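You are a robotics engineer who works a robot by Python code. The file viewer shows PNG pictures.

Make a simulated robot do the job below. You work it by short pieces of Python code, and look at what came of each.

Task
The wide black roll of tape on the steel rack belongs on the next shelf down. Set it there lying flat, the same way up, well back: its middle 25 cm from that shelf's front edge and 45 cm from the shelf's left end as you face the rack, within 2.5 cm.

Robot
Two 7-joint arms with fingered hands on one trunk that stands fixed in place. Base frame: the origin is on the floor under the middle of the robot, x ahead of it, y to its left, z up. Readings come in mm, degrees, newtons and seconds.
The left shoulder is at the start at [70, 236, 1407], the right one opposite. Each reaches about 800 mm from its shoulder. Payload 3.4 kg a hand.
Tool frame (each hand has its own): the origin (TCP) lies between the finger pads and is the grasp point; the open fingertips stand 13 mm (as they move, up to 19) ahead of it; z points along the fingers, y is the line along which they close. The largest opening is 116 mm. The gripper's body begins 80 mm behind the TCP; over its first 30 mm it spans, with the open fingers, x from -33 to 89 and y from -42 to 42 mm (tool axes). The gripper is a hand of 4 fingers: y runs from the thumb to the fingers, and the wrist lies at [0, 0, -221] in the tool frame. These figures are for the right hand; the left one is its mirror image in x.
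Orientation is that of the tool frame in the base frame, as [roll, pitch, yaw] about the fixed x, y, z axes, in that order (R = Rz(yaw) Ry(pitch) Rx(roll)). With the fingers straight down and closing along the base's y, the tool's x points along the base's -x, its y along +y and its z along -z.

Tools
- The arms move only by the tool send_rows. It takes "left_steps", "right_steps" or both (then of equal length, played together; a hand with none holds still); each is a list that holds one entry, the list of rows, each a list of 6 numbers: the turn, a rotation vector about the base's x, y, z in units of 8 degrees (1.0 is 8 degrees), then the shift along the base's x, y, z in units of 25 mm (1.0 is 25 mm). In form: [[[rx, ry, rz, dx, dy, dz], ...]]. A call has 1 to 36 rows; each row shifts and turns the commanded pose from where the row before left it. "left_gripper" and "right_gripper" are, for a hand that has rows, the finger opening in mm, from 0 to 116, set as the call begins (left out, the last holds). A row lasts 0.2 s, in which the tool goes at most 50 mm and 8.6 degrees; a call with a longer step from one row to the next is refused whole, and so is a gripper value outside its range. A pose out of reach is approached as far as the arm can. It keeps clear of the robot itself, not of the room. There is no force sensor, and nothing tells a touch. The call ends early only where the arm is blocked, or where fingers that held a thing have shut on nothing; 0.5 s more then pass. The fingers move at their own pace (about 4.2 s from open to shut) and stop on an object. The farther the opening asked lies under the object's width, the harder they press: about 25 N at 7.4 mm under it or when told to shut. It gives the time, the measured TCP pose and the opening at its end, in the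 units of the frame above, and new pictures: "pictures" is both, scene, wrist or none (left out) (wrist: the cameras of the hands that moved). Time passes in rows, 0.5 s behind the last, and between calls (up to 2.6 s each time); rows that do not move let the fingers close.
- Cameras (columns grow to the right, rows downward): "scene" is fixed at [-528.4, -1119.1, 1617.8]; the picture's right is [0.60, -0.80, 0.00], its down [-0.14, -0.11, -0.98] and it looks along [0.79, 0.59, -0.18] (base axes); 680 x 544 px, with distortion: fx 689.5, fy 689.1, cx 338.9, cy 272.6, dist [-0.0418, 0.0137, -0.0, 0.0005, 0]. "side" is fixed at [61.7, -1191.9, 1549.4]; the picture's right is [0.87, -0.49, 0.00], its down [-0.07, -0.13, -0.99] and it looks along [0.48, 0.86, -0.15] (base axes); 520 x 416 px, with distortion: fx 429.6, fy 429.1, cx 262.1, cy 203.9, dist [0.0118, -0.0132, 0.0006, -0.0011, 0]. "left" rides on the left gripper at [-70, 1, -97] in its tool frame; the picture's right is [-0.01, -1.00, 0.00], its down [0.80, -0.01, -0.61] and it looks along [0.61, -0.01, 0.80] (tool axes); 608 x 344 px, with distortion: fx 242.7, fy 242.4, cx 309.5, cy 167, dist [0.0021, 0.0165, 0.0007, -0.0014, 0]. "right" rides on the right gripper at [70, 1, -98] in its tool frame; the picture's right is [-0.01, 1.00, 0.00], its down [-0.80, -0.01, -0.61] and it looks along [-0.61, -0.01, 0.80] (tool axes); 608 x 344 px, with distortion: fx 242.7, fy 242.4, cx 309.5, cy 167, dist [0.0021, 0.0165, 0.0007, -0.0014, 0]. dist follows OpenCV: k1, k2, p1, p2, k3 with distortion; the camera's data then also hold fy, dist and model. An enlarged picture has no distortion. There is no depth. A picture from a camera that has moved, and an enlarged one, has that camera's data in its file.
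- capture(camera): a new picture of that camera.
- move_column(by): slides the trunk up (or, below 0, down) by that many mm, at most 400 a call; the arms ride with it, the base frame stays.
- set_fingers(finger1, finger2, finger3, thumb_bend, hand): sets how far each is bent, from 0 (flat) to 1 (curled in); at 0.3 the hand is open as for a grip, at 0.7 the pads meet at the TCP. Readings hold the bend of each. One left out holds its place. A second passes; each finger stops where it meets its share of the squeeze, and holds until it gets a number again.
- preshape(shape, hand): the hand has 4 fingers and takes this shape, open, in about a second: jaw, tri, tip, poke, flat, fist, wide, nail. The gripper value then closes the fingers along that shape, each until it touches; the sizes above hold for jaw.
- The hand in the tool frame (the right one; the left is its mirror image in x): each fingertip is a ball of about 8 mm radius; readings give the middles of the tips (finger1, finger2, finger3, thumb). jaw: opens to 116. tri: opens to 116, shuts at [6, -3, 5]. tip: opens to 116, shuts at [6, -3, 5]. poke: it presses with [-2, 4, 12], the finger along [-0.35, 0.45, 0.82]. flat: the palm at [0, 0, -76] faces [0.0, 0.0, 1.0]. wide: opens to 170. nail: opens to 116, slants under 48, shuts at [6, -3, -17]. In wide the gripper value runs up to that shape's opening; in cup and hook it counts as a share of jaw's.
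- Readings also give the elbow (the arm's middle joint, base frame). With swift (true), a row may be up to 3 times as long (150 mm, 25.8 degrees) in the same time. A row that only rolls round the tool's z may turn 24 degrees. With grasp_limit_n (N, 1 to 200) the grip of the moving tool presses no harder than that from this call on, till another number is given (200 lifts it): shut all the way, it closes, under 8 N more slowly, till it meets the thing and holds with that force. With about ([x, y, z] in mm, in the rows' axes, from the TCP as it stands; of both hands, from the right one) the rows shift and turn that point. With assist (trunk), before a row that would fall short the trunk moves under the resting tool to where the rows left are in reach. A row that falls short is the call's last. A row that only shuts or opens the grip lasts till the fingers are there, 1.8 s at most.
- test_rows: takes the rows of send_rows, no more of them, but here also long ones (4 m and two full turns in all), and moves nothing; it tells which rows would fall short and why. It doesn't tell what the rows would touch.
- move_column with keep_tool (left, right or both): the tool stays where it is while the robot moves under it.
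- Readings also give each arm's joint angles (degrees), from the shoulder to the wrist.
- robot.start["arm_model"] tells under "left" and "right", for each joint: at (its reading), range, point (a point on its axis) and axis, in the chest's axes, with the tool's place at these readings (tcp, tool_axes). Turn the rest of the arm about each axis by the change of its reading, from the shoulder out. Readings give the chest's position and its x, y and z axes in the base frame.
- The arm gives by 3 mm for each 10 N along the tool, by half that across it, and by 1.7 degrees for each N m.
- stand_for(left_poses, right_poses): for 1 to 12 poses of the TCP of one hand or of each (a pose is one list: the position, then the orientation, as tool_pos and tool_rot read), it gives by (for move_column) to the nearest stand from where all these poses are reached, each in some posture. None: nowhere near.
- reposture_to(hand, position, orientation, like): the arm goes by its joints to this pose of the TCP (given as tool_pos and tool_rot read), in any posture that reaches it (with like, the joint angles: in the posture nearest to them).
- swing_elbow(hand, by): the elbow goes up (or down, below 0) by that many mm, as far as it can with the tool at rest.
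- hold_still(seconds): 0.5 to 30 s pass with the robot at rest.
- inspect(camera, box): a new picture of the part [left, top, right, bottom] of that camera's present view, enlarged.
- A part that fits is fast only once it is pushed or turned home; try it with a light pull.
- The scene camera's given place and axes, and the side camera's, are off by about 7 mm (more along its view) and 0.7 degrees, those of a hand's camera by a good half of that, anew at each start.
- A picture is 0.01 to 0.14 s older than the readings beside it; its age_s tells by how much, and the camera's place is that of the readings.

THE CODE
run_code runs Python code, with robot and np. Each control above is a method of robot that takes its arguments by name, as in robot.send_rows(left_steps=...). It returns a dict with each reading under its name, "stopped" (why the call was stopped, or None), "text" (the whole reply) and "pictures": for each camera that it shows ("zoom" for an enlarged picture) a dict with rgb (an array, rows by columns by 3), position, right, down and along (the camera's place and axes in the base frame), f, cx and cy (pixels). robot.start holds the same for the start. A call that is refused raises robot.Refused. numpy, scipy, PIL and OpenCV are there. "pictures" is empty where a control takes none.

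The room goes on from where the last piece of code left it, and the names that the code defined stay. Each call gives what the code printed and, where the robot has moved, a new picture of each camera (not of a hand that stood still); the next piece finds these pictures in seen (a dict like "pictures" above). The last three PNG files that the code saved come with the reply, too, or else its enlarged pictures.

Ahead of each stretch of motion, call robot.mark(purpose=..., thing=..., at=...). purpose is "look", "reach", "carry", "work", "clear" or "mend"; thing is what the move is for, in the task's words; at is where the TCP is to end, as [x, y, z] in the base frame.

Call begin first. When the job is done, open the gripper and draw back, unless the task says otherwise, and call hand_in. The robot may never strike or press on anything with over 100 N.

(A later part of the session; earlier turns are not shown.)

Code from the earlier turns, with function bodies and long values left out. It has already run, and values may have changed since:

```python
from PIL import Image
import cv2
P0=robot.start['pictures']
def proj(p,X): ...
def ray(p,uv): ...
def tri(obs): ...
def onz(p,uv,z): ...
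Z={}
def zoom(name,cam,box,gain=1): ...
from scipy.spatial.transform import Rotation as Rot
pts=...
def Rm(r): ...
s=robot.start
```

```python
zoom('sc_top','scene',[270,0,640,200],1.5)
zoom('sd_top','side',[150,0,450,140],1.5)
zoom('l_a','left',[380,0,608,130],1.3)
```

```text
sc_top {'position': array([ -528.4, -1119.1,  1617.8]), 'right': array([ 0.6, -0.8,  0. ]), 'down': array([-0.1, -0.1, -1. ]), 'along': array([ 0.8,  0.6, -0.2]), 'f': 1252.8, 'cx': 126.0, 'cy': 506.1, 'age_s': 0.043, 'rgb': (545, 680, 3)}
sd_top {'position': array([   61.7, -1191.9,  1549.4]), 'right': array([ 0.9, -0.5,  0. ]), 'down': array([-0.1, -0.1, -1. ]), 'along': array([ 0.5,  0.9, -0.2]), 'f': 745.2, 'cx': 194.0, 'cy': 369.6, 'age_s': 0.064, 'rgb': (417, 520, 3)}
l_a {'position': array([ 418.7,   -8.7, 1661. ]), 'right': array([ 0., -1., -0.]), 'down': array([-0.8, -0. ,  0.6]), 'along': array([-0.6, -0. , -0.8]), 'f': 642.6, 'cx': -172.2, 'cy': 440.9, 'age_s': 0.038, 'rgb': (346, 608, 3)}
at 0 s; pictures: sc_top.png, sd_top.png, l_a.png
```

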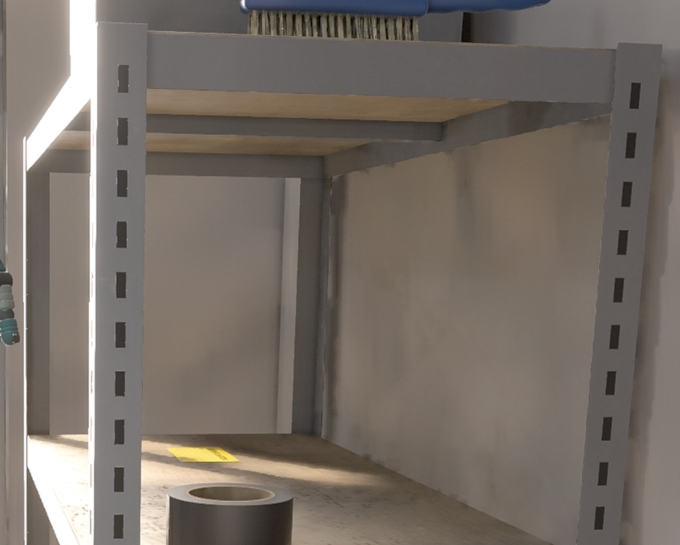

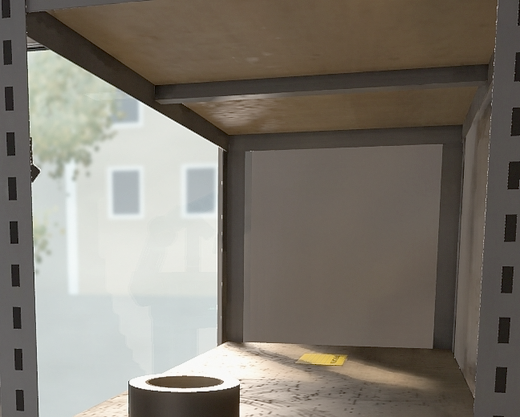

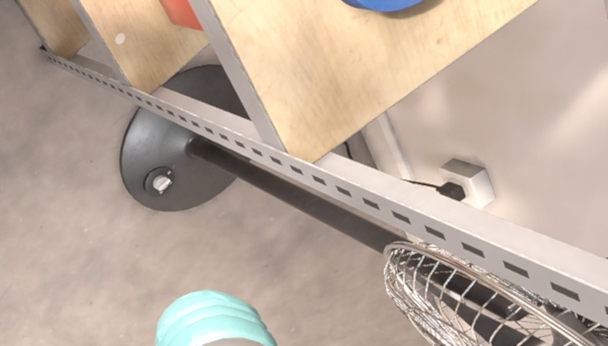

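```python
from scipy.optimize import least_squares
def camof(n):
    return {'sc':'scene','sd':'side','r':'right','l':'left'}[n.split('_')[0]]
CAMS=['scene','side','right','left']
def corr(p,d):
    # d: rotvec (deg) in the camera's axes, shift (mm) in the camera's axes
    A=np.c_[p['right'],p['down'],p['along']]
    U,_,Vt=np.linalg.svd(A);A=U@Vt
    B=A@Rot.from_rotvec(np.radians(d[:3])).as_matrix()
    q=dict(p);q['right'],q['down'],q['along']=B.T;q['position']=p['position']+A@d[3:];return q
# rack frame: origin far (left) front corner of the board; u to the right along the front, v to the back
def rk(g,u,v,z):
    a=np.radians(g[2]);V=np.array([np.cos(a),np.sin(a),0]);U=np.array([np.sin(a),-np.cos(a),0])
    return np.array([g[0],g[1],z])+u*U+v*V
g0=np.array([860,110,-44,880,430,1377,950.])
free={k:list(v) for k,v in pts.items() if k[:2] not in('U_','L_')}
planar={'spot1':(6,0),'spot2':(6,0),'card1':(5,1),'card2':(5,1)}
TR=np.array(s['right_fingertips'])@Rm(s['right_tool_rot']).T+s['right_tool_pos']
TL=np.array(s['left_fingertips'])@Rm(s['left_tool_rot']).T+s['left_tool_pos']
known=[('sc_hand',(224.5,403),TR[0]),('sc_hand',(308.5,399),TR[1]),('sc_hand',(600,416),TR[2]),('sc_hand',(518,420),TR[3]),('sc_hand',(141,377),TL[3]),
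('sd_hand',(198,330.5),TR[0]),('sd_hand',(275,328),TR[3])]
# lines: (picture, pixel, shelf, edge)
lines=[('sc_a',(253,540),5,'f'),('sc_h',(173,186),5,'f'),('sc_h',(352,238),5,'r'),('sc_g',(393,235),5,'r'),('sc_g',(398,180),5,'b'),('sc_g',(5,1),5,'b'),
('sd_h',(226,180),5,'r'),('sd_g',(262,175),5,'r'),('sd_h',(224,133),5,'f'),('sd_b',(434,316),5,'b'),
('sc_c',(123,540),6,'f'),('sc_f',(112,520),6,'f'),('sc_d',(600,542),6,'b'),('sd_c',(47,415),6,'f'),('sd_d',(351,415),6,'b'),
('r_a',(62,122),5,'f'),('r_a',(352,343),5,'f'),('r_b',(413,326),5,'f'),('r_a',(391,21),6,'f'),('r_a',(606,235),6,'f'),('r_b',(438,120),6,'f'),
('r_a',(320,45),6,'r'),('r_a',(237,181),6,'r'),('r_d',(132,40),5,'r'),('r_d',(31,305),5,'r'),('r_d',(85,338),5,'b'),('r_b',(346,226),6,'l'),('r_b',(440,170),6,'l')]
def resid(x,show=False):
    D={c:x[6*i:6*i+6] for i,c in enumerate(CAMS)};g=x[24:31];F=x[31:].reshape(-1,3)
    C={}
    def cam(n):
        if n not in C:C[n]=corr(Z[n],D[camof(n)])
        return C[n]
    r=[]
    for c in CAMS:
        k=1 if c in('scene','side') else .6
        r+=list(D[c]/(k*np.array([.45,.45,.45,4.5,4.5,8])))
    def add(tag,e):
        r.extend(np.atleast_1d(e))
        if show and np.abs(e).max()>1.3:print(tag,e)
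    for k,(u,v,zi) in {'U_fl':(0,0,5),'U_bl':(0,g[4],5),'L_fl':(0,0,6),'L_bl':(0,g[4],6)}.items():
        for n,uv in pts[k]: add((k,n),(proj(cam(n),rk(g,u,v,g[zi]))[0]-uv)/2)
    for (k,o),X in zip(free.items(),F):
        for n,uv in o: add((k,n),(proj(cam(n),X)[0]-uv)/1.2)
        if k in planar: add(k,(X[2]-g[planar[k][0]]-planar[k][1])/.7)
    for n,uv,X in known: add(n,(proj(cam(n),X)[0]-uv)/3.5)
    for n,uv,zi,e in lines:
        a,b={'f':((0,0),(g[3],0)),'b':((0,g[4]),(g[3],g[4])),'l':((0,0),(0,g[4])),'r':((g[3],0),(g[3],g[4]))}[e]
        c=cam(n);N=np.cross(rk(g,*a,g[zi])-c['position'],rk(g,*b,g[zi])-c['position']);N/=np.linalg.norm(N)
        add((n,uv,e),ray(c,uv)@N*c['f']/2)
    return np.array(r)
def solve():
    global D,g,F,sol
    x0=np.r_[np.zeros(24),g0,np.concatenate([tri([(Z[n],uv) for n,uv in o])[0] for o in free.values()])]
    sol=least_squares(resid,x0,x_scale='jac');x=sol.x;resid(x,True)
    D={c:x[6*i:6*i+6] for i,c in enumerate(CAMS)};g=x[24:31];F=dict(zip(free,x[31:].reshape(-1,3)))
    sd=np.sqrt(np.diag(np.linalg.inv(sol.jac.T@sol.jac)))
    np.set_printoptions(precision=2,suppress=True)
    print(sol.cost,D);print(g,sd[24:31])
    for k,X in F.items():print(k,X,tork(X))
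    print('target',rk(g,450,250,g[6]))
def tork(X):
    a=np.radians(g[2]);V=np.array([np.cos(a),np.sin(a),0]);U=np.array([np.sin(a),-np.cos(a),0])
    X=np.array(X,float)-[g[0],g[1],0];return np.stack([X@U,X@V,X[...,2]],-1)
solve()
def cz(n):return corr(Z[n],D[camof(n)])
```

```text
sc_hand [ 0.6 -1.8]
('sc_a', (253, 540), 'f') -1.8903777559679977
('sc_h', (173, 186), 'f') 2.663683343637421
('r_d', (85, 338), 'b') -1.4861727936963849
22.06144305877078 {'scene': array([-0.39,  0.09, -0.65,  0.39, -3.34, -3.32]), 'side': array([-0.07,  0.21,  0.03, -2.97,  0.02, -2.58]), 'right': array([-0.04,  0.11, -0.21,  3.96, -1.53, -1.47]), 'left': array([ 0., -0., -0.,  0., -0.,  0.])}
[ 865.38  109.19  -45.03  883.66  437.43 1372.    950.27] [4.59 3.55 0.14 5.39 2.33 1.15 3.32]
spot1 [1057.66 -209.7   950.41] [ 89.37 361.5  950.41]
spot2 [ 675.59 -428.38  950.54] [514.21 246.15 950.54]
tm_tl [ 636.29 -535.9  1011.34] [ 618.01  294.44 1011.34]
tm_tr [ 656.41 -545.1  1010.67] [ 610.28  315.16 1010.67]
tm_bl [ 636.64 -536.33  966.35] [618.06 294.99 966.35]
card1 [ 791.61 -220.04 1373.58] [ 284.89  180.76 1373.58]
card2 [ 845.35 -273.89 1373.73] [ 284.93  256.85 1373.73]
rolltop [ 419.76 -526.34 1419.65] [ 764.43  134.63 1419.65]
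slotA [ 245.45 -532.1  1380.62] [ 891.81   15.51 1380.62]
slotB [ 532.85 -820.27 1380.61] [ 892.17  422.5  1380.61]
blue [ 439.47 -513.45  974.74] [741.38 139.45 974.74]
target [ 723.74 -385.72  950.27]
at 0 s; pictures: none, as the robot has not moved
```

```python
c=cz('sc_roll');zt=F['rolltop'][2]
for n,a,b in [('sc_roll',(197,201),(543,208)),('sc_roll',(257,200),(481,205)),('sd_roll',(102,164),(435,164)),('sd_roll',(160,162),(377,162))]:
    print(n,np.linalg.norm(onz(cz(n),a,zt)-onz(cz(n),b,zt)))
print('fan base',onz(cz('l_a'),(193,147),40),tork(onz(cz('l_a'),(193,147),40)))
for z in [900,1000,1100,1200,1300]:
    print(z,onz(cz('l_a'),(386,255),z),onz(cz('sc_f'),(660,523),z))
def onu(p,uv,u=None,v=None):
    o=tork(p['position']);d=tork(p['position']+ray(p,uv))-o
    i,val=(0,u) if u is not None else (1,v)
    return o+d*(val-o[i])/d[i]
print('top beam bottom',onu(cz('sc_top'),(150,89),u=889),'mid beam bottom',onu(cz('sc_h'),(350,408),u=889))
print('post',onu(cz('sc_h'),(190,200),u=892),onu(cz('sc_h'),(349,200),u=892),onu(cz('r_a'),(62,121),v=-6))
print('tm',[tork(onz(cz('sc_e'),q,g[6])) for q in [(290,375),(345,407),(508,365)]],[tork(onz(cz('sd_e'),q,g[6])) for q in [(218,372),(236,409),(398,401)]])
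zoom('l_b','left',[470,60,608,200],1.3)
zoom('l_c','left',[330,130,470,240],1.3)
```

```text
sc_roll 114.70607353988031
sc_roll 74.4786287219364
sd_roll 114.2803525268505
sd_roll 74.86124130826738
fan base [  58.58 -869.78   40.  ] [1262.67  122.32   40.  ]
900 [ 129.53 -691.82  900.  ] [ 470.78 -565.25  900.  ]
1000 [ 167.53 -602.06 1000.  ] [ 332.07 -642.26 1000.  ]
1100 [ 205.53 -512.29 1100.  ] [ 193.35 -719.27 1100.  ]
1200 [ 243.53 -422.52 1200.  ] [  54.64 -796.28 1200.  ]
1300 [ 281.53 -332.76 1300.  ] [ -84.07 -873.28 1300.  ]
top beam bottom [ 889.     36.27 1752.08] mid beam bottom [ 889.     34.46 1331.59]
post [ 892.     -4.66 1384.25] [ 892.     33.05 1383.4 ] [ 850.55   -6.   1381.58]
tm [array([593.96, 261.37, 950.27]), array([617.52, 273.43, 950.27]), array([595.72, 336.31, 950.27])] [array([595.99, 260.38, 950.27]), array([619.23, 270.64, 950.27]), array([595.18, 336.13, 950.27])]
l_b {'position': array([ 418.7,   -8.7, 1661. ]), 'right': array([ 0.01, -1.  , -0.  ]), 'down': array([-0.79, -0.01,  0.61]), 'along': array([-0.61, -0.01, -0.79]), 'f': 601.2, 'cx': -161.5, 'cy': 264.1, 'age_s': 0.038, 'rgb': (346, 608, 3)}
l_c {'position': array([ 418.7,   -8.7, 1661. ]), 'right': array([ 0.01, -1.  , -0.  ]), 'down': array([-0.79, -0.01,  0.61]), 'along': array([-0.61, -0.01, -0.79]), 'f': 761.4, 'cx': 20.4, 'cy': 116.3, 'age_s': 0.038, 'rgb': (346, 608, 3)}
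at 0 s; pictures: l_b.png, l_c.png
```

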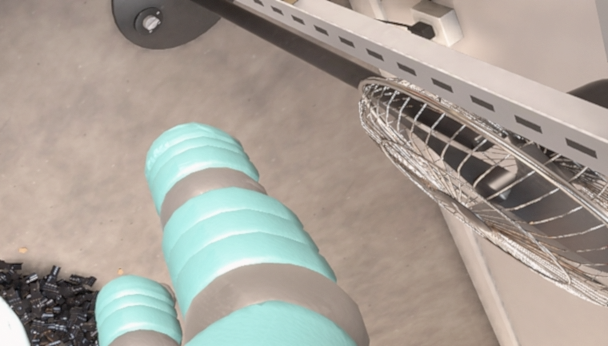

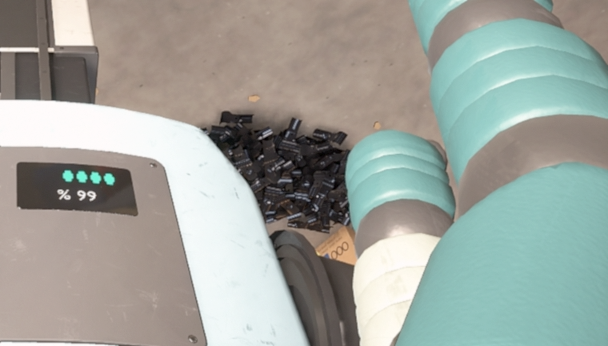

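```python
AM=robot.start['arm_model']['right']
def fk(q,chest=None):
    R=np.eye(3);t=np.zeros(3);P=[]
    for i in range(7):
        p=np.array(AM['point'][i]);a=np.array(AM['axis'][i]);a=a/np.linalg.norm(a)
        P.append(R@p+t)
        Ri=Rot.from_rotvec(a*np.radians(q[i]-AM['at'][i])).as_matrix()
        t=R@(p-Ri@p)+t;R=R@Ri
    c=np.array(s['chest position'] if chest is None else chest)
    return R@np.array(AM['tcp'])+t+c,R@np.array(AM['tool_axes']).T,np.array(P)+c
R0=np.diag([-1.,1,-1])
def ori(yaw,tilt): return Rot.from_euler('z',yaw,degrees=True).as_matrix()@Rot.from_euler('y',-tilt,degrees=True).as_matrix()@R0
def eul(R): return Rot.from_matrix(R).as_euler('xyz',degrees=True)
lo,hi=np.array(AM['range']).T
def ik(X,R,q0,chest=None):
    def f(q):
        x,r,_=fk(q,chest);return np.r_[x-X,Rot.from_matrix(r@R.T).as_rotvec()*300,(q-q0)*.03]
    o=least_squares(f,np.clip(q0,lo+.01,hi-.01),bounds=(lo,hi));return o.x,np.linalg.norm(o.fun[:6])
def rows(poses):
    out=[]
    for (a,A),(b,B) in zip(poses[:-1],poses[1:]):
        out.append([float(v) for v in np.r_[np.degrees(Rot.from_matrix(B@A.T).as_rotvec())/8,(np.array(b)-a)/25]])
    return out
from scipy.interpolate import PchipInterpolator as PI
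def path(keys,n,ts=None,ease=True):
    # keys: u,v,z,yaw,tilt
    K=np.array(keys,float)
    if ts is None: ts=np.r_[0,np.cumsum(np.linalg.norm(np.diff(K[:,:3],axis=0),axis=1))]
    ts=np.array(ts,float)/ts[-1];f=PI(ts,K);t=np.linspace(0,1,n+1)
    if ease:t=.35*t+.65*(1-np.cos(np.pi*t))/2
    return [(rk(g,*k[:3]),ori(*k[3:])) for k in f(t)]
def sim(ps,q,chest=None,every=2):
    for i,(X,R) in enumerate(ps):
        q,e=ik(X,R,q,chest);_,_,P=fk(q,chest)
        if i%every==0 or i==len(ps)-1:print(i,'tcp',tork(X).round(),'wr',tork(P[5]).round(),'el',tork(P[3]).round(),'q',q.round(),round(e,1))
    return q
k0=[*tork(s['right_tool_pos']),0,0];print(k0)
pa=path([k0,[715,-40,1515,-22,25],[745,70,1470,-30,35],[764.4,134.6,1399,-30,35]],18)
q=sim(pa,np.array(AM['at']))
print(robot.test_rows(right_steps=[rows(pa)])['text'])
pb=path([[764.4,134.6,1399,-30,35],[762,130,1425,-30,35],[690,10,1432,-22,35],[630,-100,1425,-13,35]],14)
q2=sim(pb,q)
for dz in [-250,-330,-400]:
    ch=np.array(s['chest position'])+[0,0,dz]
    pc=path([[630,-100,1425+dz,-13,35],[570,15,1020,-13,35],[455,235,1003,-13,35],[448,248,977,-13,35]],18)
    print(dz);sim(pc,q2,ch,3)
```

```text
[np.float64(701.1337014846591), np.float64(-121.93405377657139), np.float64(1564.1), 0, 0]
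0 tcp [ 701. -122. 1564.] wr [ 701. -122. 1786.] el [ 940. -237. 1635.] q [ 16. 144.  22.  93. -27. 115. 112.] 0.0
2 tcp [ 703. -107. 1554.] wr [ 718. -125. 1774.] el [ 958. -240. 1625.] q [ 20. 142.  19.  98. -31. 109. 116.] 0.0
4 tcp [ 707.  -81. 1538.] wr [ 737. -131. 1751.] el [ 981. -247. 1609.] q [ 27. 139.  14. 105. -38. 100. 123.] 0.0
6 tcp [ 714.  -47. 1519.] wr [ 750. -129. 1721.] el [ 998. -253. 1595.] q [ 33. 138.   8. 112. -47.  92. 130.] 0.0
8 tcp [ 723.   -5. 1501.] wr [ 759. -108. 1694.] el [1007. -250. 1585.] q [ 36. 136.   1. 115. -56.  85. 132.] 0.0
10 tcp [ 736.   40. 1485.] wr [ 770.  -79. 1669.] el [1010. -242. 1577.] q [ 36. 134.  -6. 116. -64.  79. 133.] 0.0
12 tcp [ 747.   77. 1465.] wr [ 780.  -46. 1646.] el [1011. -229. 1570.] q [ 35. 132. -12. 114. -69.  74. 132.] 0.0
14 tcp [ 755.  105. 1439.] wr [ 788.  -18. 1620.] el [1012. -217. 1562.] q [ 35. 129. -16. 113. -73.  70. 130.] 0.0
16 tcp [ 761.  124. 1415.] wr [ 794.    1. 1596.] el [1012. -208. 1555.] q [ 34. 128. -21. 112. -76.  67. 129.] 0.0
18 tcp [ 764.  135. 1399.] wr [ 797.   12. 1580.] el [1012. -202. 1550.] q [ 34. 126. -23. 112. -78.  64. 129.] 0.0
every row is in reach
right fingertips at the last pose, as now bent (base frame): [[441.0, -460.0, 1385.0], [468.0, -476.0, 1407.0], [402.0, -590.0, 1407.0], [375.0, -574.0, 1385.0]]
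0 tcp [ 764.  135. 1399.] wr [ 797.   12. 1580.] el [1012. -202. 1550.] q [ 34. 126. -23. 112. -78.  64. 129.] 0.0
2 tcp [ 762.  131. 1424.] wr [ 795.    8. 1606.] el [1009. -204. 1556.] q [ 32. 127. -19. 109. -75.  68. 128.] 0.0
4 tcp [ 750.  109. 1429.] wr [ 785.  -13. 1610.] el [1011. -211. 1559.] q [ 34. 128. -17. 113. -74.  69. 130.] 0.0
6 tcp [ 719.   59. 1431.] wr [ 761.  -61. 1613.] el [1014. -225. 1564.] q [ 36. 131. -13. 122. -71.  70. 135.] 0.0
8 tcp [ 686.    3. 1432.] wr [ 737. -113. 1613.] el [1013. -234. 1570.] q [ 37. 132.  -6. 130. -67.  70. 140.] 0.0
10 tcp [ 661.  -43. 1430.] wr [ 718. -156. 1612.] el [1009. -240. 1577.] q [ 36. 133.   2. 135. -63.  70. 144.] 0.0
12 tcp [ 641.  -79. 1427.] wr [ 705. -189. 1609.] el [1004. -244. 1585.] q [ 34. 135.   9. 138. -59.  69. 148.] 0.0
14 tcp [ 630. -100. 1425.] wr [ 697. -208. 1606.] el [ 999. -247. 1591.] q [ 33. 136.  13. 140. -56.  68. 149.] 0.0
-250
0 tcp [ 630. -100. 1175.] wr [ 697. -208. 1356.] el [ 999. -247. 1341.] q [ 33. 136.  13. 140. -56.  68. 149.] 0.0
3 tcp [ 618.  -77. 1123.] wr [ 684. -184. 1305.] el [ 983. -229. 1350.] q [ 26. 136.   8. 144. -67.  59. 155.] 1.6
6 tcp [ 593.  -29. 1048.] wr [ 661. -137. 1230.] el [ 933. -179. 1359.] q [  5. 136.   4. 142. -90.  46. 168.] 0.0
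9 tcp [ 554.   45. 1016.] wr [ 622.  -62. 1198.] el [ 877. -133. 1349.] q [-16. 138.   9. 125. -96.  40. 166.] 0.0
12 tcp [ 500.  150. 1012.] wr [ 567.   42. 1193.] el [ 814.  -91. 1313.] q [-38. 141.  21.  94. -81.  38. 145.] 0.0
15 tcp [ 461.  224. 1006.] wr [ 528.  116. 1187.] el [ 758.  -69. 1264.] q [-58. 146.  33.  65. -69.  41. 125.] 0.0
18 tcp [448. 248. 977.] wr [ 522.  135. 1159.] el [ 742.  -62. 1235.] q [-66. 147.  37.  57. -68.  40. 121.] 7.5
-330
0 tcp [ 630. -100. 1095.] wr [ 697. -208. 1276.] el [ 999. -247. 1261.] q [ 33. 136.  13. 140. -56.  68. 149.] 0.0
3 tcp [ 613.  -68. 1066.] wr [ 681. -176. 1248.] el [ 980. -230. 1273.] q [ 25. 137.  10. 139. -64.  61. 151.] 0.0
6 tcp [ 583.   -9. 1027.] wr [ 650. -117. 1208.] el [ 935. -193. 1287.] q [  8. 138.   8. 132. -75.  50. 153.] 0.0
9 tcp [ 539.   74. 1015.] wr [ 607.  -34. 1196.] el [ 876. -147. 1282.] q [-12. 140.  13. 113. -75.  45. 146.] 0.0
12 tcp [ 491.  167. 1011.] wr [ 558.   59. 1193.] el [ 809. -104. 1251.] q [-34. 144.  23.  84. -66.  46. 130.] 0.0
15 tcp [ 459.  227. 1005.] wr [ 527.  119. 1186.] el [ 758.  -78. 1203.] q [-53. 147.  37.  59. -64.  51. 118.] 0.0
18 tcp [448. 248. 977.] wr [ 515.  140. 1158.] el [ 740.  -66. 1164.] q [-65. 147.  50.  49. -71.  53. 115.] 0.0
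-400
0 tcp [ 630. -100. 1025.] wr [ 697. -208. 1206.] el [ 999. -247. 1191.] q [ 33. 136.  13. 140. -56.  68. 149.] 0.0
3 tcp [ 611.  -63. 1024.] wr [ 678. -171. 1205.] el [ 977. -230. 1206.] q [ 24. 137.  13. 134. -60.  64. 148.] 0.0
6 tcp [ 577.    1. 1021.] wr [ 645. -107. 1202.] el [ 935. -199. 1221.] q [  9. 139.  14. 122. -64.  58. 143.] 0.0
9 tcp [ 533.   86. 1017.] wr [ 600.  -21. 1198.] el [ 873. -156. 1220.] q [-11. 142.  19. 102. -64.  54. 134.] 0.0
12 tcp [ 487.  173. 1013.] wr [ 555.   66. 1194.] el [ 800. -115. 1193.] q [-33. 147.  26.  74. -58.  55. 121.] 0.0
15 tcp [ 459.  228. 1005.] wr [ 526.  121. 1186.] el [ 750.  -78. 1129.] q [-56. 147.  55.  48. -73.  66. 113.] 0.0
18 tcp [448. 248. 977.] wr [ 519.  137. 1157.] el [ 736.  -68. 1098.] q [-66. 147.  68.  42. -83.  66. 111.] 4.1
at 0 s; pictures: scene, side
```

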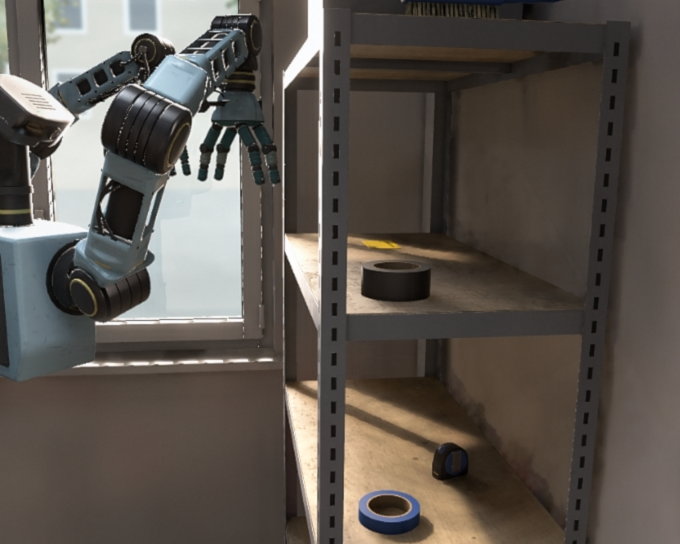

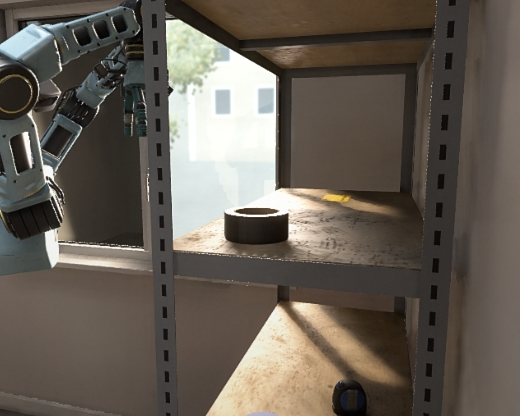

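```python
def onx(p,uv,x):
    v=ray(p,uv);return p['position']+v*(x-p['position'][0])/v[0]
Rt=Rm(s['right_tool_rot'])
for nm,x,uvs in [('f1',264.5,[(224.5,403),(232,349),(245,254),(301,141)]),('th',264.1,[(518,420),(507,356),(487,257),(424,147)])]:
    print(nm,[((onx(cz('sc_hand'),uv,x)-s['right_tool_pos'])@Rt).round(1) for uv in uvs])
_,_,P=fk(np.array(AM['at']));S=P[1];L1=np.linalg.norm(P[3]-P[1]);L2=np.linalg.norm(P[5]-P[3]);print(L1,L2,tork(S))
def worst(W,S=S):
    d=np.linalg.norm(W-S);e=(W-S)/d;a=(L1**2-L2**2+d*d)/(2*d);r=np.sqrt(L1**2-a*a)
    b1=np.cross(e,[0,0,1]);b1/=np.linalg.norm(b1);b2=np.cross(b1,e);m=1e9
    for th in np.radians(np.arange(-90,91,5)):
        E=S+a*e+r*(np.cos(th)*b1+np.sin(th)*b2);Q=tork(np.linspace(W,E,40))[:,:2]
        m=min(m,np.hypot(Q[:,0]-np.clip(Q[:,0],850,892),Q[:,1]+6).min())
    return m
for tilt in [35,40,45,50]:
    print(tilt,[(yaw,round(worst(rk(g,764.4,134.6,1402)-221*ori(yaw,tilt)[:,2]))) for yaw in [-45,-55,-65,-75,-85]])
```

```text
f1 [array([18.6, 64.1,  4.7]), array([ 18.6,  59.9, -12.7]), array([ 18.6,  52.8, -43. ]), array([ 18.7,  26.1, -78.2])]
th [array([ 19.2, -66.3,   4.1]), array([ 19.2, -62. , -14.8]), array([ 19.2, -54. , -44.1]), array([ 19.1, -28. , -76.5])]
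274.9058202366767 304.85380102600004 [ 807.57 -318.04 1407.9 ]
35 [(-45, 27), (-55, 30), (-65, 31), (-75, 30), (-85, 28)]
40 [(-45, 37), (-55, 39), (-65, 38), (-75, 36), (-85, 32)]
45 [(-45, 46), (-55, 48), (-65, 46), (-75, 41), (-85, 36)]
50 [(-45, 56), (-55, 57), (-65, 53), (-75, 46), (-85, 40)]
at 0 s; pictures: none, as the robot has not moved
```

```python
GY,GT=-55,45
Rg=ori(GY,GT);fw=np.array([np.cos(np.radians(GY)),np.sin(np.radians(GY)),0])
G=np.r_[F['rolltop'][:2],1401.5]-3*fw;PRE=G-75*Rg[:,2]
print(G,tork(G),PRE,tork(PRE))
pa=path([k0,[708,-45,1535,-25,22],[722,25,1500,-47,39],[*tork(PRE),GY,GT]],14)
q=sim(pa+[(G,Rg)],np.array(AM['at']))
print(np.linalg.norm(np.array(rows(pa))[:,:3],axis=1).max()*8)
pb=path([[*tork(G),GY,GT],[760,128,1428,GY,GT],[705,15,1435,-48,GT],[655,-92,1428,-40,GT]],14)
q2=sim(pb,q)
cur=(np.array(s['right_tool_pos']),Rm(s['right_tool_rot']))
for dz in [-300,-350,-390]:
    ch=np.array(s['chest position'])+[0,0,dz]
    pc=path([[655,-92,1428+dz,-40,GT],[580,25,1025,-30,GT],[455,235,1005,-18,GT],[449,245,980,-18,GT]],12)
    print(dz);sim(pc,q2,ch,3)
    allp=[cur]+pa[2::2]+[(G,Rg)]+pb[2::2]+[(X-[0,0,dz],R) for X,R in pc[1:]]
    r=robot.test_rows(right_steps=[rows(allp)]);print(r['text'])
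print(r.keys())
```

```text
[ 418.04 -523.88 1401.5 ] [ 763.91  131.68 1401.5 ] [ 387.62 -480.44 1454.53] [ 754.73   79.44 1454.53]
0 tcp [ 701. -122. 1564.] wr [ 701. -122. 1786.] el [ 940. -237. 1635.] q [ 16. 144.  22.  93. -27. 115. 112.] 0.0
2 tcp [ 702. -103. 1558.] wr [ 716. -120. 1778.] el [ 953. -240. 1628.] q [ 19. 143.  20.  96. -31. 110. 116.] 0.0
4 tcp [ 705.  -72. 1546.] wr [ 732. -121. 1760.] el [ 970. -248. 1618.] q [ 24. 141.  14. 101. -38. 101. 124.] 0.0
6 tcp [ 710.  -32. 1529.] wr [ 736. -124. 1729.] el [ 982. -261. 1613.] q [ 29. 142.   8. 109. -47.  90. 135.] 0.0
8 tcp [ 718.   10. 1509.] wr [ 722. -121. 1688.] el [ 975. -277. 1622.] q [ 30. 147.   2. 117. -58.  79. 150.] 0.0
10 tcp [ 730.   44. 1487.] wr [ 716. -103. 1652.] el [ 970. -269. 1624.] q [ 27. 147.  -2. 120. -69.  74. 160.] 0.0
12 tcp [ 744.   67. 1467.] wr [ 720.  -86. 1625.] el [ 968. -264. 1625.] q [ 26. 147.  -7. 122. -75.  70. 166.] 0.0
14 tcp [ 755.   79. 1455.] wr [ 728.  -75. 1611.] el [ 969. -260. 1622.] q [ 26. 146. -10. 123. -79.  68. 167.] 0.0
15 tcp [ 764.  132. 1402.] wr [ 737.  -23. 1558.] el [ 962. -221. 1614.] q [ 18. 141. -16. 120. -89.  60. 171.] 0.0
9.375997963390253
0 tcp [ 764.  132. 1402.] wr [ 737.  -23. 1558.] el [ 962. -221. 1614.] q [ 18. 141. -16. 120. -89.  60. 171.] 0.0
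2 tcp [ 761.  129. 1426.] wr [ 734.  -25. 1583.] el [ 961. -226. 1617.] q [ 19. 142. -14. 118. -85.  63. 167.] 0.0
4 tcp [ 750.  111. 1432.] wr [ 725.  -44. 1588.] el [ 961. -234. 1620.] q [ 20. 143. -11. 120. -84.  64. 168.] 0.0
6 tcp [ 726.   61. 1434.] wr [ 710.  -95. 1591.] el [ 967. -255. 1623.] q [ 25. 146.  -7. 128. -80.  67. 171.] 0.0
8 tcp [ 701.    7. 1435.] wr [ 699. -147. 1596.] el [ 974. -274. 1622.] q [ 29. 147.  -0. 135. -74.  69. 172.] 6.1
10 tcp [ 680.  -37. 1433.] wr [ 693. -187. 1599.] el [ 981. -285. 1619.] q [ 32. 147.   6. 139. -68.  71. 172.] 14.5
12 tcp [ 664.  -72. 1430.] wr [ 690. -218. 1600.] el [ 985. -292. 1616.] q [ 34. 147.  12. 141. -62.  72. 172.] 21.6
14 tcp [ 655.  -92. 1428.] wr [ 689. -236. 1600.] el [ 987. -296. 1615.] q [ 35. 147.  15. 143. -59.  72. 172.] 26.0
-300
0 tcp [ 655.  -92. 1128.] wr [ 689. -236. 1300.] el [ 987. -296. 1315.] q [ 35. 147.  15. 143. -59.  72. 172.] 26.0
3 tcp [ 621.  -40. 1066.] wr [ 672. -171. 1252.] el [ 953. -257. 1333.] q [ 22. 147.   6. 141. -73.  57. 172.] 41.2
6 tcp [ 554.   68. 1020.] wr [ 606.  -60. 1200.] el [ 860. -166. 1331.] q [-11. 147.   9. 120. -88.  43. 172.] 29.5
9 tcp [ 475.  201. 1012.] wr [ 544.   60. 1169.] el [ 810.  -73. 1233.] q [-48. 137.  37.  85. -99.  46. 153.] 0.0
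12 tcp [449. 245. 980.] wr [ 520.  106. 1137.] el [ 765.  -63. 1203.] q [-60. 143.  41.  67. -92.  40. 144.] 0.0
right hand would fall short: row 12, 13, 14, 15, 16, 17, 18, 19, 20, 21, 22, 23 (row 12: joint 2, 7 at its end (1 is at the shoulder); short by 12.0 mm and 0.0 degrees; another posture of the arm reaches the last pose; with assist the robot looks for a place from which the rows are in reach)
right fingertips at the last pose, as now bent (base frame): [[732.0, -313.0, 1264.0], [757.0, -321.0, 1291.0], [716.0, -446.0, 1291.0], [690.0, -438.0, 1265.0]]
-350
0 tcp [ 655.  -92. 1078.] wr [ 689. -236. 1250.] el [ 987. -296. 1265.] q [ 35. 147.  15. 143. -59.  72. 172.] 26.0
3 tcp [ 616.  -32. 1045.] wr [ 660. -171. 1220.] el [ 946. -252. 1286.] q [ 20. 147.  10. 137. -72.  60. 172.] 26.6
6 tcp [ 546.   81. 1019.] wr [ 597.  -65. 1178.] el [ 863. -170. 1283.] q [ -9. 147.  13. 117. -88.  47. 172.] 2.7
9 tcp [ 473.  205. 1012.] wr [ 542.   64. 1169.] el [ 789. -103. 1229.] q [-38. 147.  24.  80. -78.  41. 144.] 0.0
12 tcp [449. 245. 980.] wr [ 520.  106. 1137.] el [ 759.  -78. 1183.] q [-53. 147.  34.  65. -79.  41. 137.] 0.0
right hand would fall short: row 12, 13, 14, 15, 16, 17, 18, 19, 20, 21 (row 12: joint 2, 7 at its end (1 is at the shoulder); short by 12.0 mm and 0.0 degrees; another posture of the arm reaches the last pose; with assist the robot looks for a place from which the rows are in reach)
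right fingertips at the last pose, as now bent (base frame): [[732.0, -313.0, 1314.0], [757.0, -321.0, 1341.0], [716.0, -446.0, 1341.0], [690.0, -438.0, 1315.0]]
-390
0 tcp [ 655.  -92. 1038.] wr [ 689. -236. 1210.] el [ 987. -296. 1225.] q [ 35. 147.  15. 143. -59.  72. 172.] 26.0
3 tcp [ 614.  -29. 1031.] wr [ 651. -175. 1197.] el [ 942. -251. 1248.] q [ 18. 147.  14. 134. -71.  63. 172.] 14.4
6 tcp [ 542.   87. 1021.] wr [ 594.  -61. 1177.] el [ 869. -175. 1245.] q [ -8. 147.  15. 112. -81.  51. 164.] 0.0
9 tcp [ 472.  206. 1012.] wr [ 541.   66. 1169.] el [ 791. -107. 1193.] q [-36. 147.  27.  76. -74.  46. 138.] 0.0
12 tcp [449. 245. 980.] wr [ 520.  106. 1137.] el [ 760.  -82. 1150.] q [-51. 147.  38.  61. -77.  46. 132.] 0.0
right hand would fall short: row 12, 13, 14, 15, 16, 17, 18, 19 (row 12: joint 2, 7 at its end (1 is at the shoulder); short by 12.0 mm and 0.0 degrees; another posture of the arm reaches the last pose; with assist the robot looks for a place from which the rows are in reach)
right fingertips at the last pose, as now bent (base frame): [[732.0, -313.0, 1355.0], [757.0, -321.0, 1382.0], [716.0, -446.0, 1382.0], [691.0, -438.0, 1355.0]]
dict_keys(['stopped', 'text', 'right hand would fall short', 'right fingertips at the last pose, as now bent (base frame)', 'pictures'])
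at 0 s; pictures: scene, side
```

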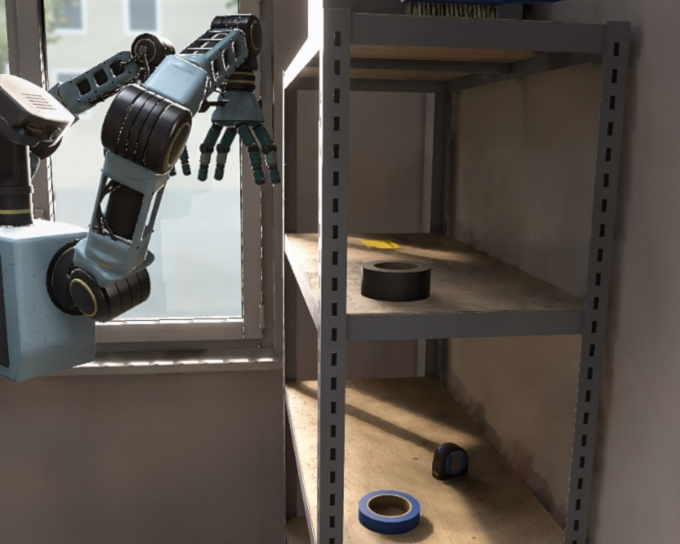

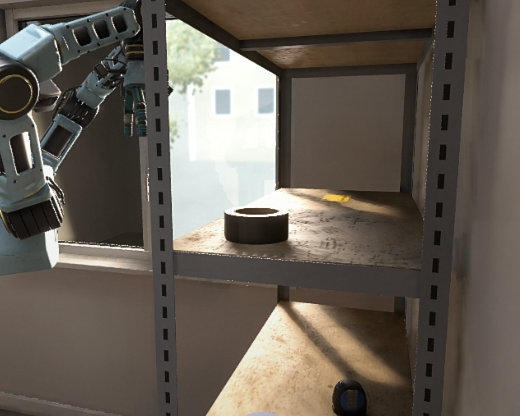

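```python
GY,GT=-45,45
Rg=ori(GY,GT);fw=np.array([np.cos(np.radians(GY)),np.sin(np.radians(GY)),0])
G=np.r_[F['rolltop'][:2],1401.5]-3*fw;PRE=G-80*Rg[:,2]
pa=path([k0,[708,-45,1535,-20,22],[726,25,1500,-38,39],[*tork(PRE),GY,GT]],14)
q=sim(pa+[(G,Rg)],np.array(AM['at']),every=3)
for u,yaw,z in [(655,-20,1440),(600,-15,1440),(600,-5,1440),(560,-5,1440),(620,-15,1470),(660,-25,1470)]:
    print(u,yaw,z,rk(g,u,-92,z))
    pb=path([[*tork(G),GY,GT],[760,128,1428,GY+1,GT],[(u+760)/2,15,z,(GY+yaw)/2,GT],[u,-92,z,yaw,GT]],14)
    q2=sim(pb,q,every=7)
    dz=1050-z;ch=np.array(s['chest position'])+[0,0,dz]
    pc=path([[u,-92,z+dz,yaw,GT],[u*.65+450*.35,25,1025,yaw*.65-15*.35,GT],[455,235,1005,-15,GT],[449,245,980,-15,GT]],12)
    sim(pc,q2,ch,4)
    allp=[cur]+pa[2::2]+[(G,Rg)]+pb[2::2]+[(X-[0,0,dz],R) for X,R in pc[1:]]
    r=robot.test_rows(right_steps=[rows(allp)]);print(r['text'].split('\n')[0])
```

```text
0 tcp [ 701. -122. 1564.] wr [ 701. -122. 1786.] el [ 940. -237. 1635.] q [ 16. 144.  22.  93. -27. 115. 112.] 0.0
3 tcp [ 703.  -89. 1553.] wr [ 725. -119. 1771.] el [ 962. -240. 1622.] q [ 21. 141.  18.  98. -34. 106. 118.] 0.0
6 tcp [ 710.  -33. 1530.] wr [ 745. -121. 1730.] el [ 989. -252. 1603.] q [ 30. 139.   8. 109. -48.  91. 130.] 0.0
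9 tcp [ 727.   27. 1499.] wr [ 743. -113. 1670.] el [ 997. -267. 1601.] q [ 34. 142.  -2. 120. -65.  76. 146.] 0.0
12 tcp [ 752.   64. 1470.] wr [ 755.  -91. 1628.] el [1001. -269. 1597.] q [ 36. 142. -12. 124. -76.  68. 153.] 0.0
15 tcp [ 764.  132. 1402.] wr [ 765.  -25. 1558.] el [ 993. -224. 1587.] q [ 28. 136. -22. 122. -91.  58. 159.] 0.0
655 -20 1440 [ 336.99 -288.67 1440.  ]
0 tcp [ 764.  132. 1402.] wr [ 765.  -25. 1558.] el [ 993. -224. 1587.] q [ 28. 136. -22. 122. -91.  58. 159.] 0.0
7 tcp [ 715.   31. 1440.] wr [ 744. -123. 1596.] el [1013. -266. 1583.] q [ 40. 139. -11. 134. -78.  64. 154.] 0.0
14 tcp [ 655.  -92. 1440.] wr [ 717. -229. 1605.] el [1019. -253. 1571.] q [ 41. 133.  12. 144. -64.  73. 159.] 8.7
0 tcp [ 655.  -92. 1050.] wr [ 717. -229. 1215.] el [1019. -242. 1177.] q [ 40. 131.  14. 144. -65.  75. 160.] 8.7
4 tcp [ 596.    5. 1028.] wr [ 665. -135. 1185.] el [ 964. -193. 1206.] q [ 15. 132.  12. 133. -83.  61. 161.] 0.0
8 tcp [ 492.  174. 1015.] wr [ 569.   38. 1172.] el [ 830. -116. 1202.] q [-28. 142.  25.  88. -78.  46. 140.] 0.0
12 tcp [449. 245. 980.] wr [ 527.  109. 1137.] el [ 763.  -83. 1153.] q [-50. 147.  35.  62. -72.  44. 127.] 0.0
right hand would fall short: row 14, 15, 16 (row 14: joint 4 at its end (1 is at the shoulder); short by 9.0 mm and 1.0 degrees; another posture of the arm reaches the last pose; with assist the robot looks for a place from which the rows are in reach)
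600 -15 1440 [ 375.9 -249.8 1440. ]
0 tcp [ 764.  132. 1402.] wr [ 765.  -25. 1558.] el [ 993. -224. 1587.] q [ 28. 136. -22. 122. -91.  58. 159.] 0.0
7 tcp [ 690.   29. 1440.] wr [ 726. -123. 1596.] el [1002. -252. 1591.] q [ 34. 138.  -6. 133. -78.  64. 156.] 0.0
14 tcp [ 600.  -92. 1440.] wr [ 678. -228. 1597.] el [ 981. -257. 1612.] q [ 28. 141.  19. 142. -64.  61. 161.] 0.0
0 tcp [ 600.  -92. 1050.] wr [ 678. -228. 1207.] el [ 981. -257. 1222.] q [ 28. 141.  19. 142. -64.  61. 161.] 0.0
4 tcp [ 556.    5. 1028.] wr [ 635. -131. 1185.] el [ 923. -210. 1243.] q [  8. 143.  14. 128. -77.  50. 159.] 0.0
8 tcp [ 483.  176. 1015.] wr [ 561.   41. 1172.] el [ 816. -122. 1211.] q [-28. 146.  22.  86. -73.  43. 138.] 0.0
12 tcp [449. 245. 980.] wr [ 527.  109. 1137.] el [ 763.  -83. 1153.] q [-50. 147.  35.  62. -72.  44. 127.] 0.0
every row is in reach
600 -5 1440 [ 375.9 -249.8 1440. ]
0 tcp [ 764.  132. 1402.] wr [ 765.  -25. 1558.] el [ 993. -224. 1587.] q [ 28. 136. -22. 122. -91.  58. 159.] 0.0
7 tcp [ 690.   29. 1440.] wr [ 737. -120. 1596.] el [1012. -251. 1579.] q [ 38. 136.  -9. 133. -77.  63. 150.] 0.0
14 tcp [ 600.  -92. 1440.] wr [ 701. -212. 1597.] el [1004. -239. 1583.] q [ 34. 133.  13. 143. -65.  59. 148.] 0.0
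0 tcp [ 600.  -92. 1050.] wr [ 701. -212. 1207.] el [1004. -239. 1193.] q [ 34. 133.  13. 143. -65.  59. 148.] 0.0
4 tcp [ 556.    5. 1028.] wr [ 651. -120. 1185.] el [ 942. -199. 1226.] q [ 11. 138.  11. 129. -77.  48. 150.] 0.0
8 tcp [ 483.  176. 1015.] wr [ 564.   43. 1172.] el [ 818. -122. 1210.] q [-28. 145.  22.  86. -72.  42. 136.] 0.0
12 tcp [449. 245. 980.] wr [ 527.  109. 1137.] el [ 763.  -83. 1153.] q [-50. 147.  35.  62. -72.  44. 127.] 0.0
every row is in reach
560 -5 1440 [ 404.2  -221.52 1440.  ]
0 tcp [ 764.  132. 1402.] wr [ 765.  -25. 1558.] el [ 993. -224. 1587.] q [ 28. 136. -22. 122. -91.  58. 159.] 0.0
7 tcp [ 671.   28. 1440.] wr [ 719. -121. 1596.] el [ 999. -241. 1589.] q [ 32. 136.  -4. 132. -78.  62. 153.] 0.0
14 tcp [ 560.  -92. 1440.] wr [ 661. -212. 1597.] el [ 964. -233. 1617.] q [ 21. 139.  22. 138. -66.  55. 154.] 0.0
0 tcp [ 560.  -92. 1050.] wr [ 661. -212. 1207.] el [ 964. -233. 1227.] q [ 21. 139.  22. 138. -66.  55. 154.] 0.0
4 tcp [ 528.    5. 1028.] wr [ 622. -120. 1185.] el [ 913. -195. 1240.] q [  4. 142.  17. 125. -77.  46. 153.] 0.0
8 tcp [ 476.  177. 1015.] wr [ 558.   44. 1172.] el [ 812. -120. 1209.] q [-29. 146.  23.  85. -72.  42. 136.] 0.0
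12 tcp [449. 245. 980.] wr [ 527.  109. 1137.] el [ 763.  -83. 1153.] q [-50. 147.  35.  62. -72.  44. 127.] 0.0
every row is in reach
620 -15 1470 [ 361.75 -263.93 1470.  ]
0 tcp [ 764.  132. 1402.] wr [ 765.  -25. 1558.] el [ 993. -224. 1587.] q [ 28. 136. -22. 122. -91.  58. 159.] 0.0
7 tcp [ 701.   32. 1469.] wr [ 736. -120. 1626.] el [1005. -257. 1589.] q [ 36. 139.  -5. 129. -74.  67. 151.] 0.0
14 tcp [ 620.  -92. 1470.] wr [ 698. -228. 1627.] el [ 999. -266. 1598.] q [ 35. 139.  17. 138. -59.  66. 153.] 0.0
0 tcp [ 620.  -92. 1050.] wr [ 698. -228. 1207.] el [ 999. -266. 1178.] q [ 35. 139.  17. 138. -59.  66. 153.] 0.0
4 tcp [ 571.    5. 1028.] wr [ 649. -131. 1185.] el [ 940. -220. 1208.] q [ 13. 142.  13. 126. -72.  53. 152.] 0.0
8 tcp [ 486.  176. 1015.] wr [ 564.   40. 1172.] el [ 818. -129. 1187.] q [-26. 147.  22.  83. -68.  46. 133.] 0.0
12 tcp [449. 245. 980.] wr [ 527.  109. 1137.] el [ 762.  -84. 1125.] q [-50. 147.  40.  58. -72.  49. 124.] 0.0
every row is in reach
660 -25 1470 [ 333.46 -292.2  1470.  ]
0 tcp [ 764.  132. 1402.] wr [ 765.  -25. 1558.] el [ 993. -224. 1587.] q [ 28. 136. -22. 122. -91.  58. 159.] 0.0
7 tcp [ 718.   34. 1469.] wr [ 741. -121. 1625.] el [1007. -267. 1590.] q [ 38. 140.  -7. 129. -74.  68. 153.] 0.0
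14 tcp [ 660.  -92. 1470.] wr [ 714. -239. 1627.] el [1012. -292. 1590.] q [ 42. 142.  14. 140. -58.  72. 158.] 0.0
0 tcp [ 660.  -92. 1050.] wr [ 714. -239. 1207.] el [1012. -292. 1170.] q [ 42. 142.  14. 140. -58.  72. 158.] 0.0
4 tcp [ 599.    5. 1028.] wr [ 660. -139. 1185.] el [ 948. -235. 1209.] q [ 18. 144.  10. 128. -72.  57. 157.] 0.0
8 tcp [ 493.  174. 1015.] wr [ 568.   37. 1172.] el [ 821. -132. 1190.] q [-25. 147.  22.  84. -69.  46. 135.] 0.0
12 tcp [449. 245. 980.] wr [ 527.  109. 1137.] el [ 762.  -84. 1125.] q [-50. 147.  40.  58. -72.  49. 124.] 0.0
every row is in reach
at 0 s; pictures: scene, side
```

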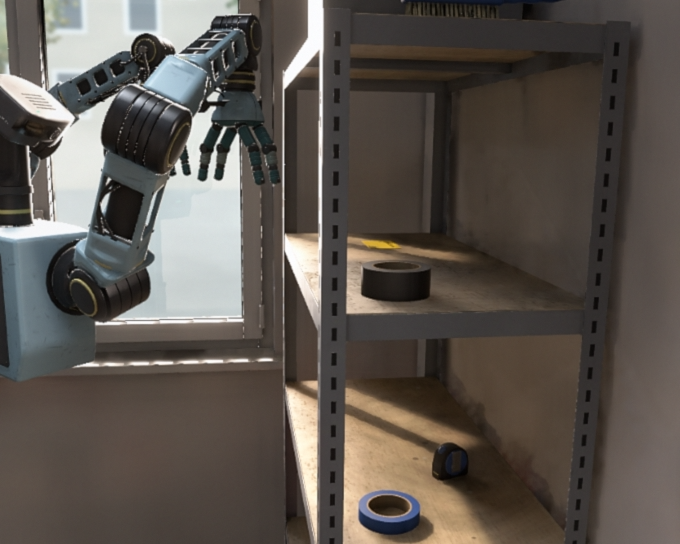

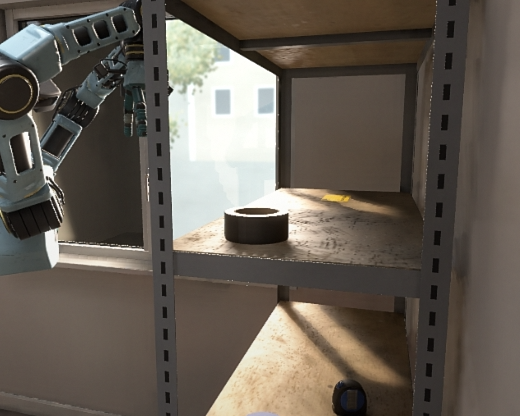

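```python
GY,GT=-50,45
Rg=ori(GY,GT);fw=np.array([np.cos(np.radians(GY)),np.sin(np.radians(GY)),0])
G=np.r_[F['rolltop'][:2],1401.5]-3*fw;PRE=G-80*Rg[:,2]
pa=path([k0,[707,-45,1535,-22,22],[724,25,1500,-42,39],[*tork(PRE),GY,GT]],16)
print(np.linalg.norm(np.array(rows(pa))[:,:3],axis=1).max()*8)
robot.mark(purpose='reach',thing='wide black roll of tape',at=[float(v) for v in G])
r=robot.preshape(shape='wide',hand='right');print(r['text'])
r=robot.send_rows(right_steps=[rows(pa)],right_gripper=146);print(r['text'])
print(PRE,eul(Rg),tork(r['right_elbow']))
```

```text
7.523856875760601
time_s: 0.9
left_tool_pos: [349.2, -10.1, 1565.3]
left_tool_rot: [179.9, -0.1, -179.9]
left_width: 116.0
left_shape: jaw
left_bend: [0.3, 0.3, 0.3, 0.3]
left_fingertips: [[-18.4, 65.9, 4.6], [18.7, 66.1, 6.2], [19.0, -66.4, 4.7], [-19.3, -66.4, 3.9]]
left_joint angles: [147.4, 3.8, -96.0, 59.6, -36.7, 115.2, -24.7]
left_elbow: [224.4, 227.4, 1636.4]
right_tool_pos: [283.6, -300.0, 1564.5]
right_tool_rot: [179.8, -0.1, -179.9]
right_width: 169.0
right_shape: wide
right_bend: [0.0, 0.0, 0.0, 0.0]
right_fingertips: [[17.9, 92.9, -13.5], [-18.6, 92.7, -12.8], [-19.2, -93.1, -13.0], [18.9, -93.4, -14.9]]
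right_joint angles: [15.7, 144.5, 22.8, 92.8, -26.9, 115.2, 112.4]
right_elbow: [34.2, -388.0, 1634.5]
trunk travel left (down, up): [-914.0, 26.0]
chest position: [1.4, -2.0, 1407.4]
chest axes: [[1.0, 0.0, -0.0015], [0.0, 1.0, 0.0011], [0.0015, -0.0011, 1.0]]
time_s: 5.4
left_tool_pos: [348.8, -9.9, 1565.8]
left_tool_rot: [179.9, -0.1, -179.9]
left_width: 116.0
left_shape: jaw
left_bend: [0.3, 0.3, 0.3, 0.3]
left_fingertips: [[-18.4, 65.9, 4.6], [18.7, 66.1, 6.2], [19.0, -66.4, 4.7], [-19.3, -66.4, 3.9]]
left_joint angles: [147.4, 3.9, -96.0, 59.7, -36.7, 115.2, -24.7]
left_elbow: [220.4, 225.1, 1640.8]
right_tool_pos: [379.9, -479.5, 1460.2]
right_tool_rot: [179.9, 45.0, 129.8]
right_width: 146.0
right_shape: wide
right_bend: [0.14, 0.14, 0.14, 0.32]
right_fingertips: [[18.9, 81.0, -5.1], [-19.5, 81.0, -4.8], [-19.1, -81.6, -4.7], [18.9, -81.0, -5.4]]
right_joint angles: [35.6, 129.9, -7.6, 124.7, -87.1, 81.7, 162.5]
right_elbow: [-8.1, -444.9, 1564.0]
right joints allow a turn about the tool's z of: [10.0, -330.0]
trunk travel left (down, up): [-914.0, 26.0]
chest position: [1.2, -2.5, 1407.4]
chest axes: [[1.0, 0.0, -0.0014], [0.0, 1.0, 0.0014], [0.0014, -0.0014, 1.0]]
[ 381.47 -480.71 1458.07] [180.  45. 130.] [1009.55 -225.39 1564.  ]
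at 5 s; pictures: scene, right, side
```

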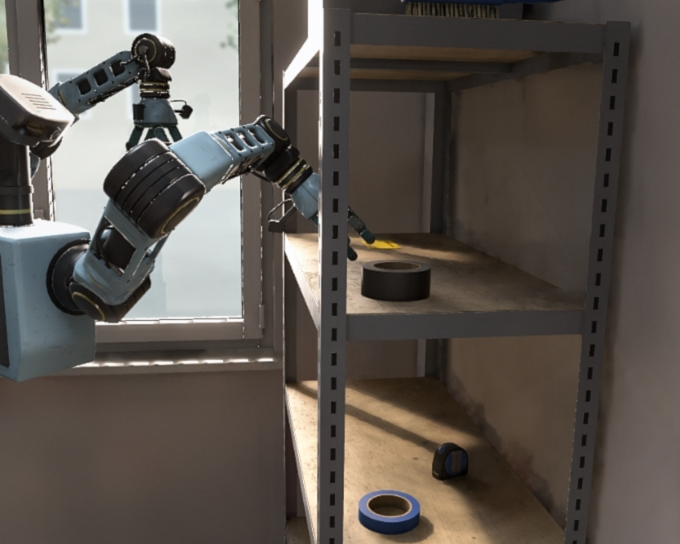

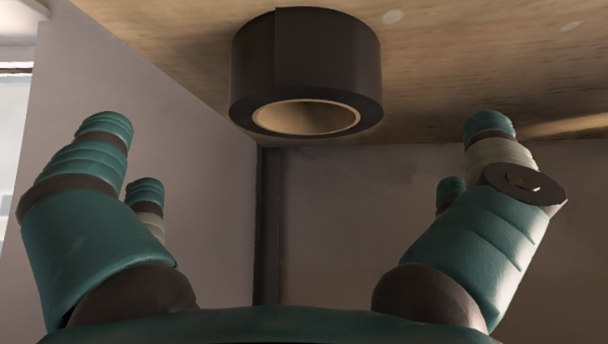

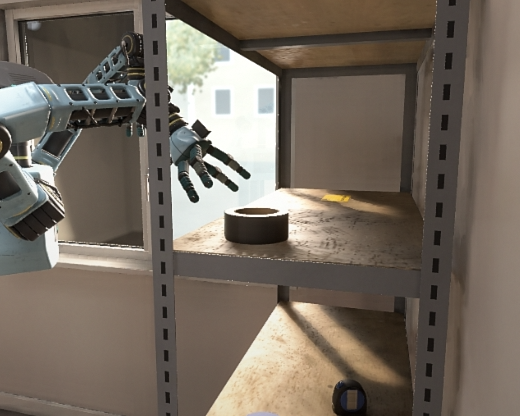

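```python
r1=r
def circ(c,rad,z,n=72):
    t=np.linspace(0,2*np.pi,n,endpoint=False);return np.c_[c[0]+rad*np.cos(t),c[1]+rad*np.sin(t),np.full(n,z)]
def tips(r): return np.array(r['right_fingertips'])@Rm(r['right_tool_rot']).T+r['right_tool_pos']
def over(name,cam,box,sets,gain=1.5,k=2):
    p=robot.inspect(camera=cam,box=box)['pictures']['zoom'];Z[name]=p
    a=((p['rgb']/255.)**(1/gain)*255).astype(np.uint8);a=cv2.resize(a,None,fx=k,fy=k,interpolation=cv2.INTER_CUBIC)
    for X,col in zip(sets,[(255,0,0),(0,255,0),(255,255,0),(0,255,255)]*3):
        for uv in proj(cz(name),X):
            if np.abs(uv).max()<5000: cv2.circle(a,tuple(int(round((v+.5)*k-.5)) for v in uv),2,col,-1)
    Image.fromarray(a).save(name+'.png')
C=F['rolltop'];rollm=np.r_[circ(C,57.2,1419.7),circ(C,37.4,1419.7),circ(C,57.2,1372)]
over('r_p','right',[200,0,420,150],[rollm,tips(r)])
over('sc_p','scene',[240,140,440,310],[rollm,tips(r)])
over('sd_p','side',[150,110,320,250],[rollm,tips(r)])
```

```text
at 5 s; pictures: r_p.png, sc_p.png, sd_p.png
```

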